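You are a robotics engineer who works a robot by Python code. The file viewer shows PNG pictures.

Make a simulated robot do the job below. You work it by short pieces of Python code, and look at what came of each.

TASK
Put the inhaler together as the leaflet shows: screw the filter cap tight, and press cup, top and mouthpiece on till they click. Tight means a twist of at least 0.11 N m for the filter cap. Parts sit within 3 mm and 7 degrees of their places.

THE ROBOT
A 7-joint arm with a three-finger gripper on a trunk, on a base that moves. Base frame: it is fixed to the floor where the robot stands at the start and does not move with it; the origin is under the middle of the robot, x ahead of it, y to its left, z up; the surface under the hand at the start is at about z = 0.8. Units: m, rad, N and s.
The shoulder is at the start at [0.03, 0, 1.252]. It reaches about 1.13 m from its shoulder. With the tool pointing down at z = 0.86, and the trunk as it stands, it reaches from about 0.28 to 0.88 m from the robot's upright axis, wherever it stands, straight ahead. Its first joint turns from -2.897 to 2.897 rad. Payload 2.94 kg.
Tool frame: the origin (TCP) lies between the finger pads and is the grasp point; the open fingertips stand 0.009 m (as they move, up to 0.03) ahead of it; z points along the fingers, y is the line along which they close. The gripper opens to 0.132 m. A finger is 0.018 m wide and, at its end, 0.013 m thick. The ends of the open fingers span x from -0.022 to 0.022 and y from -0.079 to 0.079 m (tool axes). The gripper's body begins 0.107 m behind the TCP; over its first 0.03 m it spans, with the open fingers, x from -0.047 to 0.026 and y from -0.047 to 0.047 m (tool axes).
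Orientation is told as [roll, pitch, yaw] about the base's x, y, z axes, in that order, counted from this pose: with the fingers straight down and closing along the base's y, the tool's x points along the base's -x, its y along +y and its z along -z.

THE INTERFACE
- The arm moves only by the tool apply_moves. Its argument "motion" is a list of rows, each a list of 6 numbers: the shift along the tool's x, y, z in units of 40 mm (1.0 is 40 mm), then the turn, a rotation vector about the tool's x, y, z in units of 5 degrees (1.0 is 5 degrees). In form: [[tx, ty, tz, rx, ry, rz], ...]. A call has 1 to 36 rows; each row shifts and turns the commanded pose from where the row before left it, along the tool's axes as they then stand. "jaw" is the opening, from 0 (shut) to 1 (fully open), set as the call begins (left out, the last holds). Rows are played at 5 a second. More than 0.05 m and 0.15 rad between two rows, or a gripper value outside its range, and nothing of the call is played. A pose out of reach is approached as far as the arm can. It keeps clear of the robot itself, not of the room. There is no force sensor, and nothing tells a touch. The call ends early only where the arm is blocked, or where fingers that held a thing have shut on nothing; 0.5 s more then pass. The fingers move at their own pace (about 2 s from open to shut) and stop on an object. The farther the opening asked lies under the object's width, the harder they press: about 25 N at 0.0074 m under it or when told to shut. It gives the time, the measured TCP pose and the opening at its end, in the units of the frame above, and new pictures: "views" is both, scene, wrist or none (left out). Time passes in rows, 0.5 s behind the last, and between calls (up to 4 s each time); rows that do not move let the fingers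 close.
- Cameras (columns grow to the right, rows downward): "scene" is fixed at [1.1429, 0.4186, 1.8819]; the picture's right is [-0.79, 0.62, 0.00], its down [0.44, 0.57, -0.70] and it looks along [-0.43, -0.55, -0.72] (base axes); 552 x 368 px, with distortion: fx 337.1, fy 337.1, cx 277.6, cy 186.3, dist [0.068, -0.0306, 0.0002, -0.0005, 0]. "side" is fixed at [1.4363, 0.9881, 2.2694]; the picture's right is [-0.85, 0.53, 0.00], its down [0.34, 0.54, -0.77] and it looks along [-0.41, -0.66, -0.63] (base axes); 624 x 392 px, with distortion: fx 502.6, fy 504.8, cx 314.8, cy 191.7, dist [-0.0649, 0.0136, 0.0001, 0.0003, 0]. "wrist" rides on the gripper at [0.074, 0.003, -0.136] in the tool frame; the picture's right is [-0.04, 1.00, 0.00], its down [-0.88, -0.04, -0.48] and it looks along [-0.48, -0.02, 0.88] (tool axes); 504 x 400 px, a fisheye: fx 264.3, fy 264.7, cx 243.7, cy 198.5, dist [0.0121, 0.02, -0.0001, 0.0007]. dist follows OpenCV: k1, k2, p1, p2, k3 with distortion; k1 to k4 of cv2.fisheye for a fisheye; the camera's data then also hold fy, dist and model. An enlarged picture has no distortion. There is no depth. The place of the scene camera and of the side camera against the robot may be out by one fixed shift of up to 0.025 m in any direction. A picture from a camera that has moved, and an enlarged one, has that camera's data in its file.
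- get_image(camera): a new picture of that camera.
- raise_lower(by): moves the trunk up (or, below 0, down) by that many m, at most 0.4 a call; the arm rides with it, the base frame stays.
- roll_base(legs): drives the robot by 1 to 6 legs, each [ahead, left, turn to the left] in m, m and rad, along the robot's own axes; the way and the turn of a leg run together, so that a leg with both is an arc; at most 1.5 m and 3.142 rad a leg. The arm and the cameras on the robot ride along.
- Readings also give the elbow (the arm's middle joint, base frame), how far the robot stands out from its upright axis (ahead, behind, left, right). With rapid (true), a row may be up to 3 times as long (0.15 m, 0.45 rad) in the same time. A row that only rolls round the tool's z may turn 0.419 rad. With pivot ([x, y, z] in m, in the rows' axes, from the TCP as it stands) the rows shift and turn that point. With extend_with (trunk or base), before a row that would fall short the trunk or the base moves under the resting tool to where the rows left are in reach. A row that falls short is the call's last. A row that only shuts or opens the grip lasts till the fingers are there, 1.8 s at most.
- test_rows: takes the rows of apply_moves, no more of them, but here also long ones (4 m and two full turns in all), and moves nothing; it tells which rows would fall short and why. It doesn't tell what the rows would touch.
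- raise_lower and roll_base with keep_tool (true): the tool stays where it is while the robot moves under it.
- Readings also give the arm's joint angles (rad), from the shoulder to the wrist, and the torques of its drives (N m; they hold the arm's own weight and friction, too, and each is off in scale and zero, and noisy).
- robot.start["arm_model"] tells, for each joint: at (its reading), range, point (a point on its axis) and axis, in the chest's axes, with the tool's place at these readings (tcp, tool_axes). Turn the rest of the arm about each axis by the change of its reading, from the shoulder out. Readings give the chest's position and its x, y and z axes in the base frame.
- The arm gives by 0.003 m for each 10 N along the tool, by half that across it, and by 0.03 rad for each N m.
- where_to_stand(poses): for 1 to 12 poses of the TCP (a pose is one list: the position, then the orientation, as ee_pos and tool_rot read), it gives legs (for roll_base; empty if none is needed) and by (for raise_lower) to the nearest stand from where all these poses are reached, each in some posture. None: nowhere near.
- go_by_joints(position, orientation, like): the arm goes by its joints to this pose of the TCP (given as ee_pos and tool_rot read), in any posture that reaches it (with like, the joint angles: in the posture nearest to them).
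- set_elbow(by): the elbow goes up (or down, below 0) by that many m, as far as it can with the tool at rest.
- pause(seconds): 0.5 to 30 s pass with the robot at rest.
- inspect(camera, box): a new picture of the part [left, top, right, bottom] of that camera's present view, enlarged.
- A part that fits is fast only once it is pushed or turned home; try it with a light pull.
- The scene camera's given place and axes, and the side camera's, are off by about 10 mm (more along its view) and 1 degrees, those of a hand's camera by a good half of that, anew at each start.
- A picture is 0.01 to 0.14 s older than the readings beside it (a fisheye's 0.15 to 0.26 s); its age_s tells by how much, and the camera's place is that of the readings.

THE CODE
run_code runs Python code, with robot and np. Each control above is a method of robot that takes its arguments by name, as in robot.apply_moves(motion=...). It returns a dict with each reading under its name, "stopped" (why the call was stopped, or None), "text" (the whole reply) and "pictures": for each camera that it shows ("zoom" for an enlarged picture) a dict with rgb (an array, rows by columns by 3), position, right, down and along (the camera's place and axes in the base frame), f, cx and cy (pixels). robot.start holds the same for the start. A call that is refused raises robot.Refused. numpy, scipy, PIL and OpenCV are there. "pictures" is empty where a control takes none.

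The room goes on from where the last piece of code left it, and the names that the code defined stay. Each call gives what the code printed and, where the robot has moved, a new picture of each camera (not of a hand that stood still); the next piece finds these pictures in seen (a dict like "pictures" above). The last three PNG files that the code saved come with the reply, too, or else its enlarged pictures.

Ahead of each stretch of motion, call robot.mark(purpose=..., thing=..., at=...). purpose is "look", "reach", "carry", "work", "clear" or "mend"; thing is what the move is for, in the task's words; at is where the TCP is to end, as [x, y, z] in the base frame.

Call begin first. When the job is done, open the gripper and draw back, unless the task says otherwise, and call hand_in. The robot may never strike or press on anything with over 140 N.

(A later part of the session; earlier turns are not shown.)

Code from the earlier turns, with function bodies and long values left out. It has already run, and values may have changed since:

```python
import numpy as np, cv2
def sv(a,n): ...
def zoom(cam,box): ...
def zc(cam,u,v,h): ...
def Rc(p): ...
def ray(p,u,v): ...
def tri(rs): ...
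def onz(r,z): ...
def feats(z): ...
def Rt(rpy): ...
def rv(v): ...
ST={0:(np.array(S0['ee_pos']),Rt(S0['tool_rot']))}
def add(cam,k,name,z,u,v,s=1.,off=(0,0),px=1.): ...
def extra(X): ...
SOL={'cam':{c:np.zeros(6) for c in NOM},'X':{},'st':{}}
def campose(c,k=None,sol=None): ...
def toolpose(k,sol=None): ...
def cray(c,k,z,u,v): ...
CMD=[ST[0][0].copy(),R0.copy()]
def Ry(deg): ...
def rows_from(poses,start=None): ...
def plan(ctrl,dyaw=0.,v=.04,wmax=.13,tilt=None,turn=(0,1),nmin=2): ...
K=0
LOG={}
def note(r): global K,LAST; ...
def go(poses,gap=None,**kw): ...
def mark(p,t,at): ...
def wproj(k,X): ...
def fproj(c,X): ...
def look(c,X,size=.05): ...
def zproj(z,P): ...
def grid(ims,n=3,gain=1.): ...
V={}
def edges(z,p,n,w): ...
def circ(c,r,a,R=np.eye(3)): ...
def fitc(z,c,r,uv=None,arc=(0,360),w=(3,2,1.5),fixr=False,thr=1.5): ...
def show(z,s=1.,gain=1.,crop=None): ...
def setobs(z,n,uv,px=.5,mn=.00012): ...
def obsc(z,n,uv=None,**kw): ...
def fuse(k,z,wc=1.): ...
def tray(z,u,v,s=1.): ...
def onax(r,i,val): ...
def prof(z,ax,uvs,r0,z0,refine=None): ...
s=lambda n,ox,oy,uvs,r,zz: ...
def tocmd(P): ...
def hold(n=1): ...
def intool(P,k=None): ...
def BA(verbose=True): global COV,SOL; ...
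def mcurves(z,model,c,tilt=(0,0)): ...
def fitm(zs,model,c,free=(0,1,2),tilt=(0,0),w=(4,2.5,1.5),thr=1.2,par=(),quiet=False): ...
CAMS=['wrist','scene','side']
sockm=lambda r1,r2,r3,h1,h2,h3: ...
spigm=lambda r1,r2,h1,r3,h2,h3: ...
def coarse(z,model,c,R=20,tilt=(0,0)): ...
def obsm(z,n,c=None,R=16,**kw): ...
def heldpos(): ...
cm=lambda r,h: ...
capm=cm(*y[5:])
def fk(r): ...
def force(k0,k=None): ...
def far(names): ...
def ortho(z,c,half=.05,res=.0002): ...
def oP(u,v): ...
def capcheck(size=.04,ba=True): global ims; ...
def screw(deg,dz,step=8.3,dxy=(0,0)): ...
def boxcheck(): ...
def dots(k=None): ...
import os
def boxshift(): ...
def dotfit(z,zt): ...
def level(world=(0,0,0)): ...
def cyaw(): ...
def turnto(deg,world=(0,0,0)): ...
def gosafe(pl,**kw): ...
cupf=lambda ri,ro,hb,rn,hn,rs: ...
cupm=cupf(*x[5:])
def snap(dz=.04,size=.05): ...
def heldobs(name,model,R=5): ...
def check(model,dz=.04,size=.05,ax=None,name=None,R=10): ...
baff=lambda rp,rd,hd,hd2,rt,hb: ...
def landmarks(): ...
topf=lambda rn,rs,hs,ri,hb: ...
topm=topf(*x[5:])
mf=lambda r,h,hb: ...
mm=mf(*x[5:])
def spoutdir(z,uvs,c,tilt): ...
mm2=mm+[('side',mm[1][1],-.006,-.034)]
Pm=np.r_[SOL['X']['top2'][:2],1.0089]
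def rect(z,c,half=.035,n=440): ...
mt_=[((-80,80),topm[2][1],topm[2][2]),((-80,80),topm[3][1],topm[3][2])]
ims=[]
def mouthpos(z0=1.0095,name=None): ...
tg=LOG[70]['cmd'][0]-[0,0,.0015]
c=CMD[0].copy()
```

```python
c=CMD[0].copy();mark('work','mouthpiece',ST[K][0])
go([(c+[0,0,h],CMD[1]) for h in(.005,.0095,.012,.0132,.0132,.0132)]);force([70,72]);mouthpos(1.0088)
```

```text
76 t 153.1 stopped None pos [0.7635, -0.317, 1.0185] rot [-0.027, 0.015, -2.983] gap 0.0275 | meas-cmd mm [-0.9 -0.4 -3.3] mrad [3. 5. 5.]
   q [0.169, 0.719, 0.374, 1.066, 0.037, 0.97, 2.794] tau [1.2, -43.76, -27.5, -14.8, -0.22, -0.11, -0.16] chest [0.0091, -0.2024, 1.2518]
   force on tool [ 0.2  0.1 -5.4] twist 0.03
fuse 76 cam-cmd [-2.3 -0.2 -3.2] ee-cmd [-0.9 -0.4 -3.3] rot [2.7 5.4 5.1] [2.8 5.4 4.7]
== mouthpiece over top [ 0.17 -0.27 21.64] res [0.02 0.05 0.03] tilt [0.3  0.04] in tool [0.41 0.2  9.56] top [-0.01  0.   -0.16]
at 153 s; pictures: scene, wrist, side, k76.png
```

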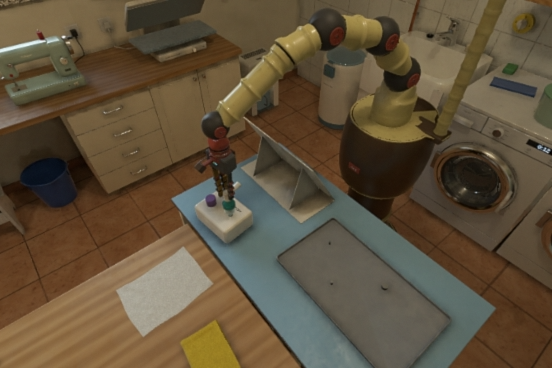

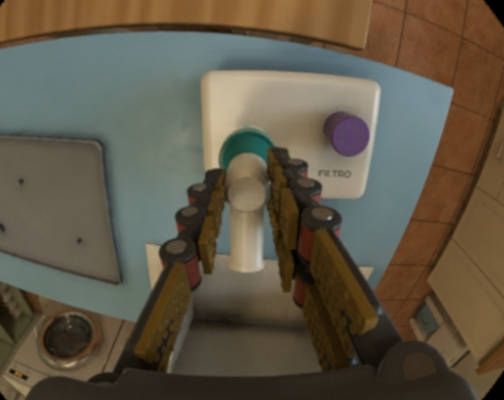

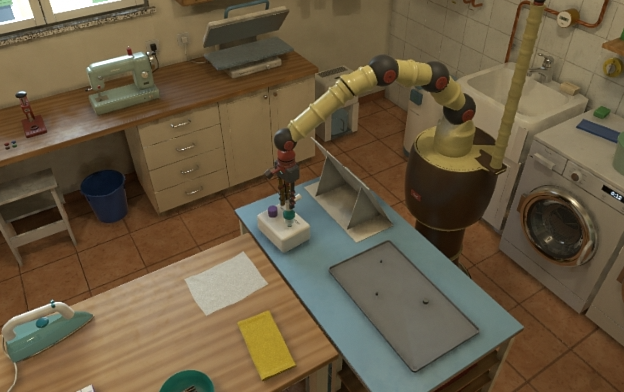

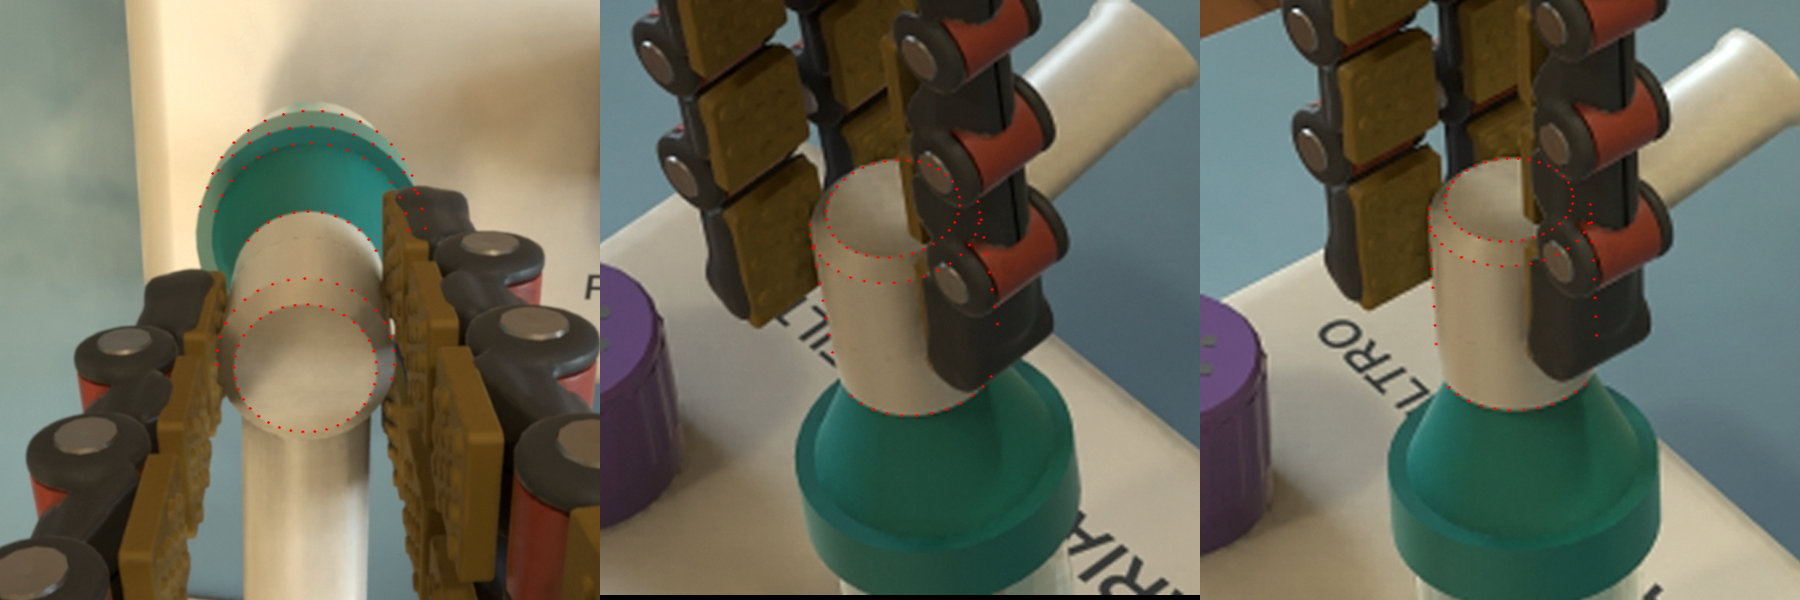

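```python
c=CMD[0].copy();mark('clear','mouthpiece',ST[K][0])
go([(c-[0,0,h],CMD[1]) for h in(.002,.0035)]);force([70,72])
go(hold(),gap=.046);force([70,72]);mouthpos(1.009)
```

```text
77 t 154.2 stopped None pos [0.7635, -0.3171, 1.0185] rot [-0.027, 0.015, -2.983] gap 0.0275 | meas-cmd mm [-0.9 -0.5  0.2] mrad [3. 5. 5.]
   q [0.169, 0.723, 0.372, 1.063, 0.037, 0.972, 2.794] tau [1.14, -36.08, -22.42, -12.12, -0.31, -0.3, -0.2] chest [0.0075, -0.2019, 1.2503]
   force on tool [-0.9  0.3  4.4] twist -0.02
78 t 155.3 stopped None pos [0.7622, -0.3168, 1.0156] rot [-0.027, 0.015, -2.983] gap 0.0462 | meas-cmd mm [-2.2 -0.2 -2.7] mrad [3. 5. 5.]
   q [0.169, 0.723, 0.375, 1.065, 0.037, 0.967, 2.793] tau [1.07, -38.7, -25.15, -13.58, -0.2, -0.02, -0.04] chest [0.0078, -0.2022, 1.2502]
   force on tool [ 0.1  0.  -0.2] twist 0.13
fuse 78 cam-cmd [-2.4 -0.6 -3. ] ee-cmd [-2.2 -0.2 -2.7] rot [2.1 2.7 7. ] [2.8 5.4 4.7]
== mouthpiece over top [-0.06 -0.19 21.6 ] res [0.05 0.06 0.04] tilt [ 0.21 -0.16] in tool [ 0.19 -0.65  6.52] top [-0.06  0.   -0.21]
at 155 s; pictures: scene, wrist, side, k78.png
```

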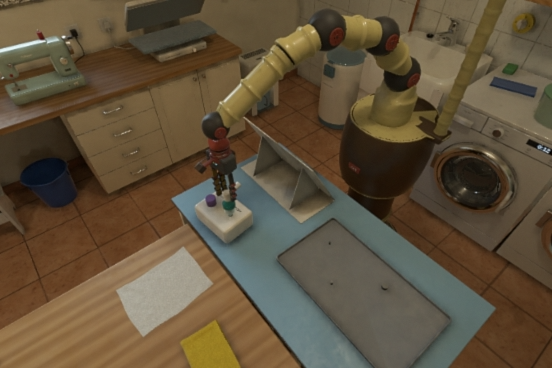

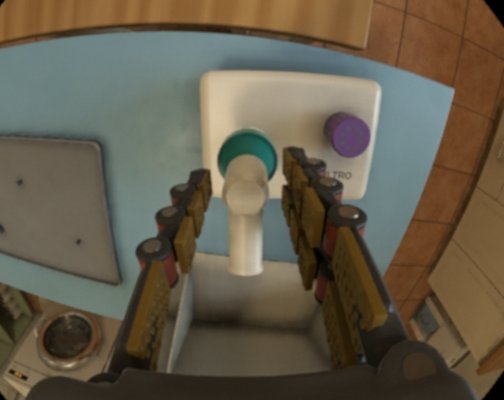

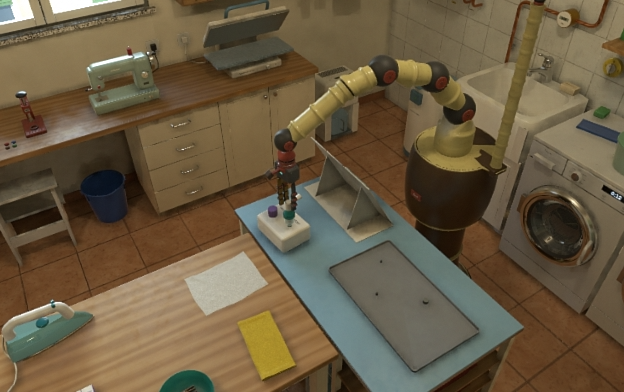

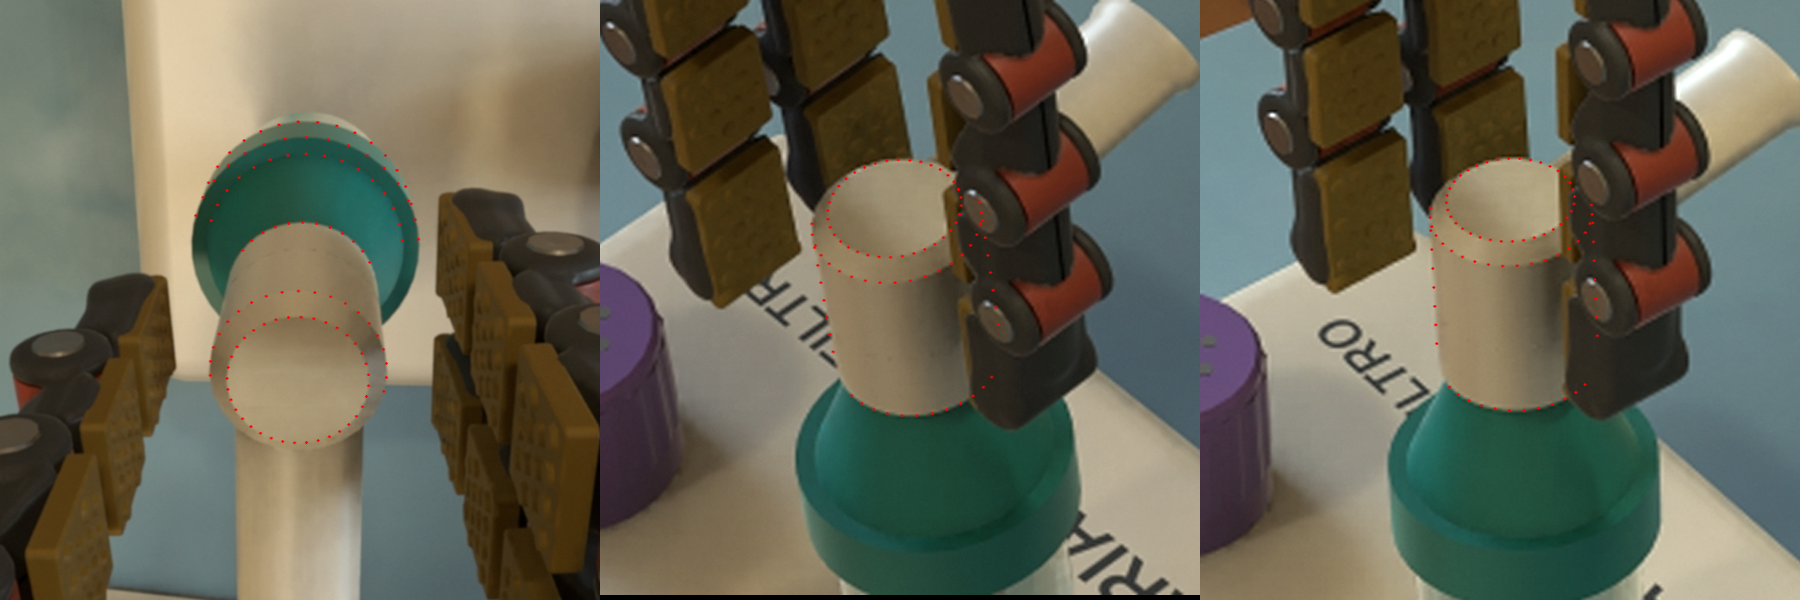

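```python
tg=CMD[0]+[-.035,.01,.155];mark('clear','mouthpiece',tg)
gosafe(plan([CMD[0]+[0,0,.085],tg]),gap=.132)
P=mouthpos(1.009);os.remove(f'k{K}.png');ims=[]
for c in CAMS:
    V[K,c,'fin']=z=look(c,[.765,-.345,.94],.105);ims.append(show(z,1.25 if c=='wrist' else 1.7,1.15,315))
for c in CAMS[1:]:
    z=look(c,SOL['X']['cup2']-[0,0,.04],.04);m=[cupm[1],('side',.02,-.022,-.035)]
    for q in (V[44,c,'held'],z): fitm([q],m,SOL['X']['cup2'],(0,2))
    z=look(c,SOL['X']['top2']-[0,0,.04],.04)
    for q in (V[59,c,'held'],z): fitm([q],topm[2:],SOL['X']['top2'],(0,2))
    z=look(c,SOL['X']['cap2'],.04)
    for q in (V[38,c,'capon'],z): fitm([q],capm,SOL['X']['cap2'],(0,2))
sv(grid(ims),'fin2.png')
```

```text
79 t 157.1 stopped None pos [0.7301, -0.3073, 1.1694] rot [-0.028, 0.019, -2.986] gap 0.1315 | meas-cmd mm [ 0.7 -0.7 -3.9] mrad [4. 2. 2.]
   q [0.164, 0.51, 0.318, 1.154, 0.037, 1.148, 2.806] tau [1.49, -35.54, -24.25, -14.68, -0.14, 0.02, -0.28] chest [0.0072, -0.2021, 1.2502]
fuse 79 cam-cmd [ 0.2 -1.6 -4.8] ee-cmd [ 0.7 -0.7 -3.9] rot [4.  3.2 2.4] [4.4 1.6 1.7]
== mouthpiece over top [ 0.14 -0.09 21.73] res [0.1  0.06 0.06] tilt [0.24 0.23] in tool [ 30.31  19.07 159.96] top [-0.07  0.   -0.25]
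[('scene', 44)] pos [ 763.33 -315.72  945.36] tilt deg [0. 0.] par [] med 0.23 use 0.71
[('scene', 79)] pos [ 763.29 -315.72  945.48] tilt deg [0. 0.] par [] med 0.26 use 0.84
[('scene', 59)] pos [ 763.32 -315.94  987.42] tilt deg [0. 0.] par [] med 0.25 use 0.92
[('scene', 79)] pos [ 763.23 -315.94  987.49] tilt deg [0. 0.] par [] med 0.24 use 0.97
[('scene', 38)] pos [ 789.08 -408.03  916.67] tilt deg [0. 0.] par [] med 0.24 use 0.88
[('scene', 79)] pos [ 789.24 -408.03  916.94] tilt deg [0. 0.] par [] med 0.26 use 0.88
[('side', 44)] pos [ 763.35 -315.72  945.16] tilt deg [0. 0.] par [] med 0.03 use 0.79
[('side', 79)] pos [ 763.23 -315.72  945.14] tilt deg [0. 0.] par [] med 0.23 use 0.83
[('side', 59)] pos [ 763.39 -315.94  987.24] tilt deg [0. 0.] par [] med 0.24 use 0.95
[('side', 79)] pos [ 763.26 -315.94  987.32] tilt deg [0. 0.] par [] med 0.01 use 0.97
[('side', 38)] pos [ 789.17 -408.03  916.7 ] tilt deg [0. 0.] par [] med 0.24 use 0.92
[('side', 79)] pos [ 789.11 -408.03  916.77] tilt deg [0. 0.] par [] med 0.25 use 0.93
at 157 s; pictures: scene, wrist, side, fin2.png
```

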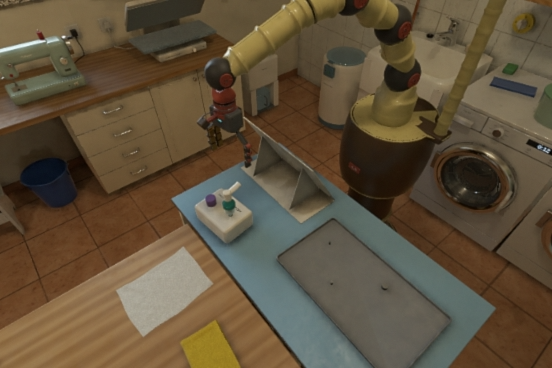

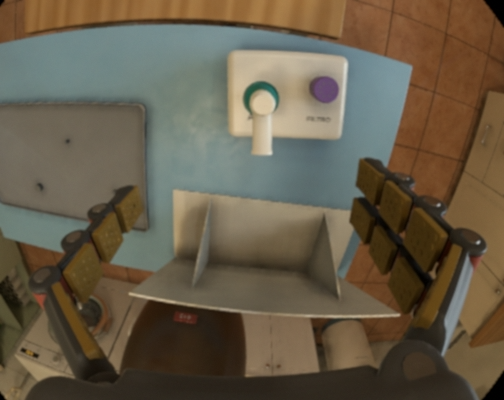

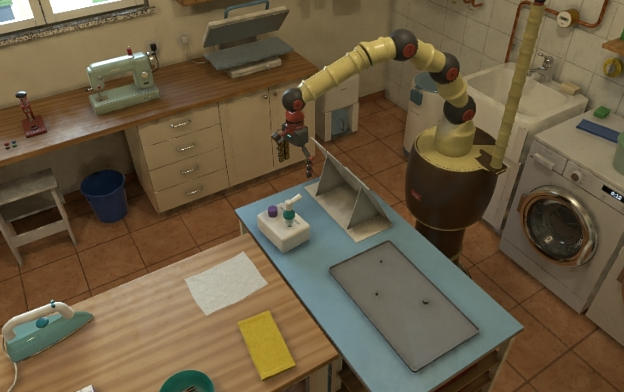

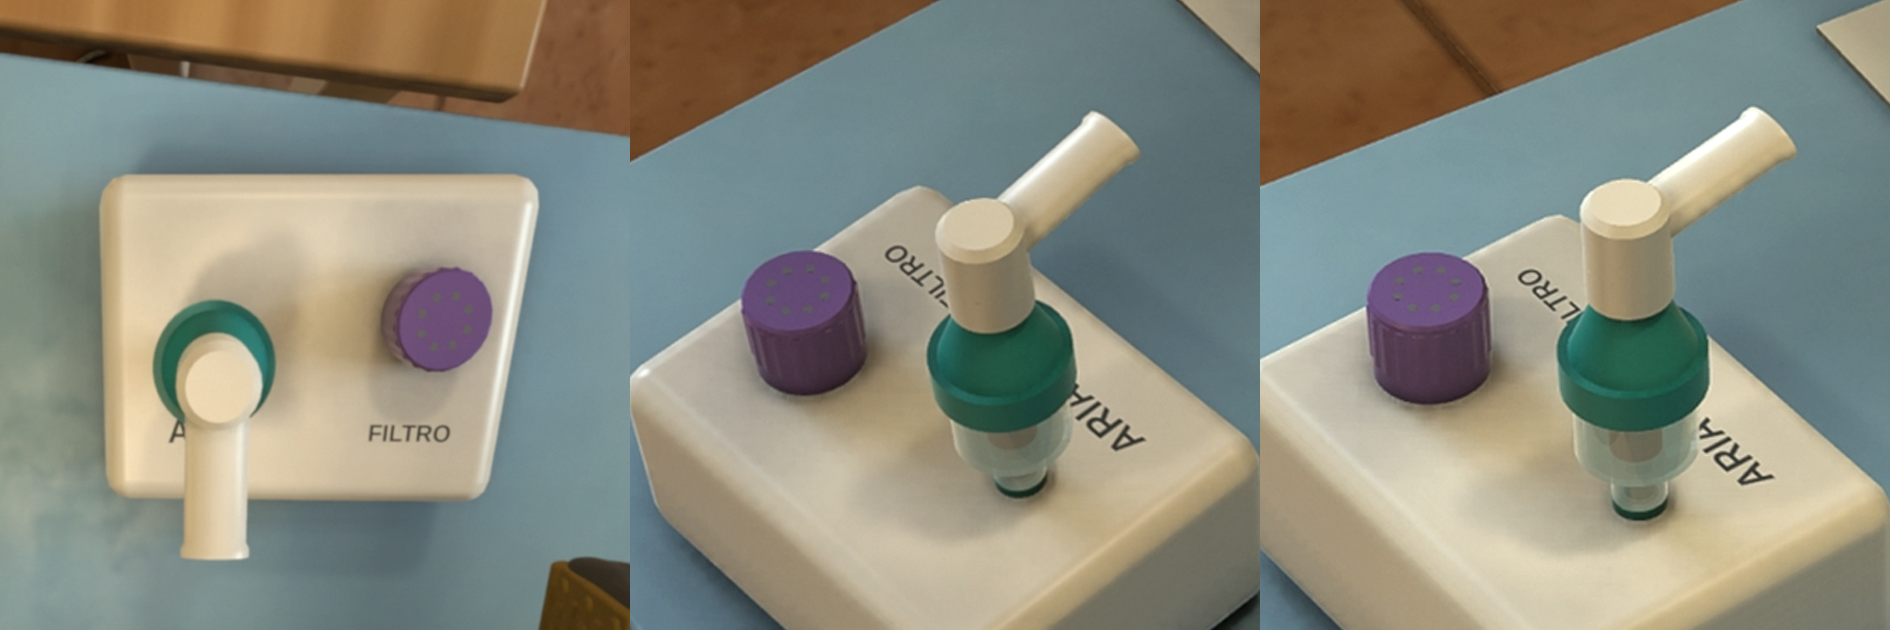

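Request:
hand_in()

```text
Handed in.
```

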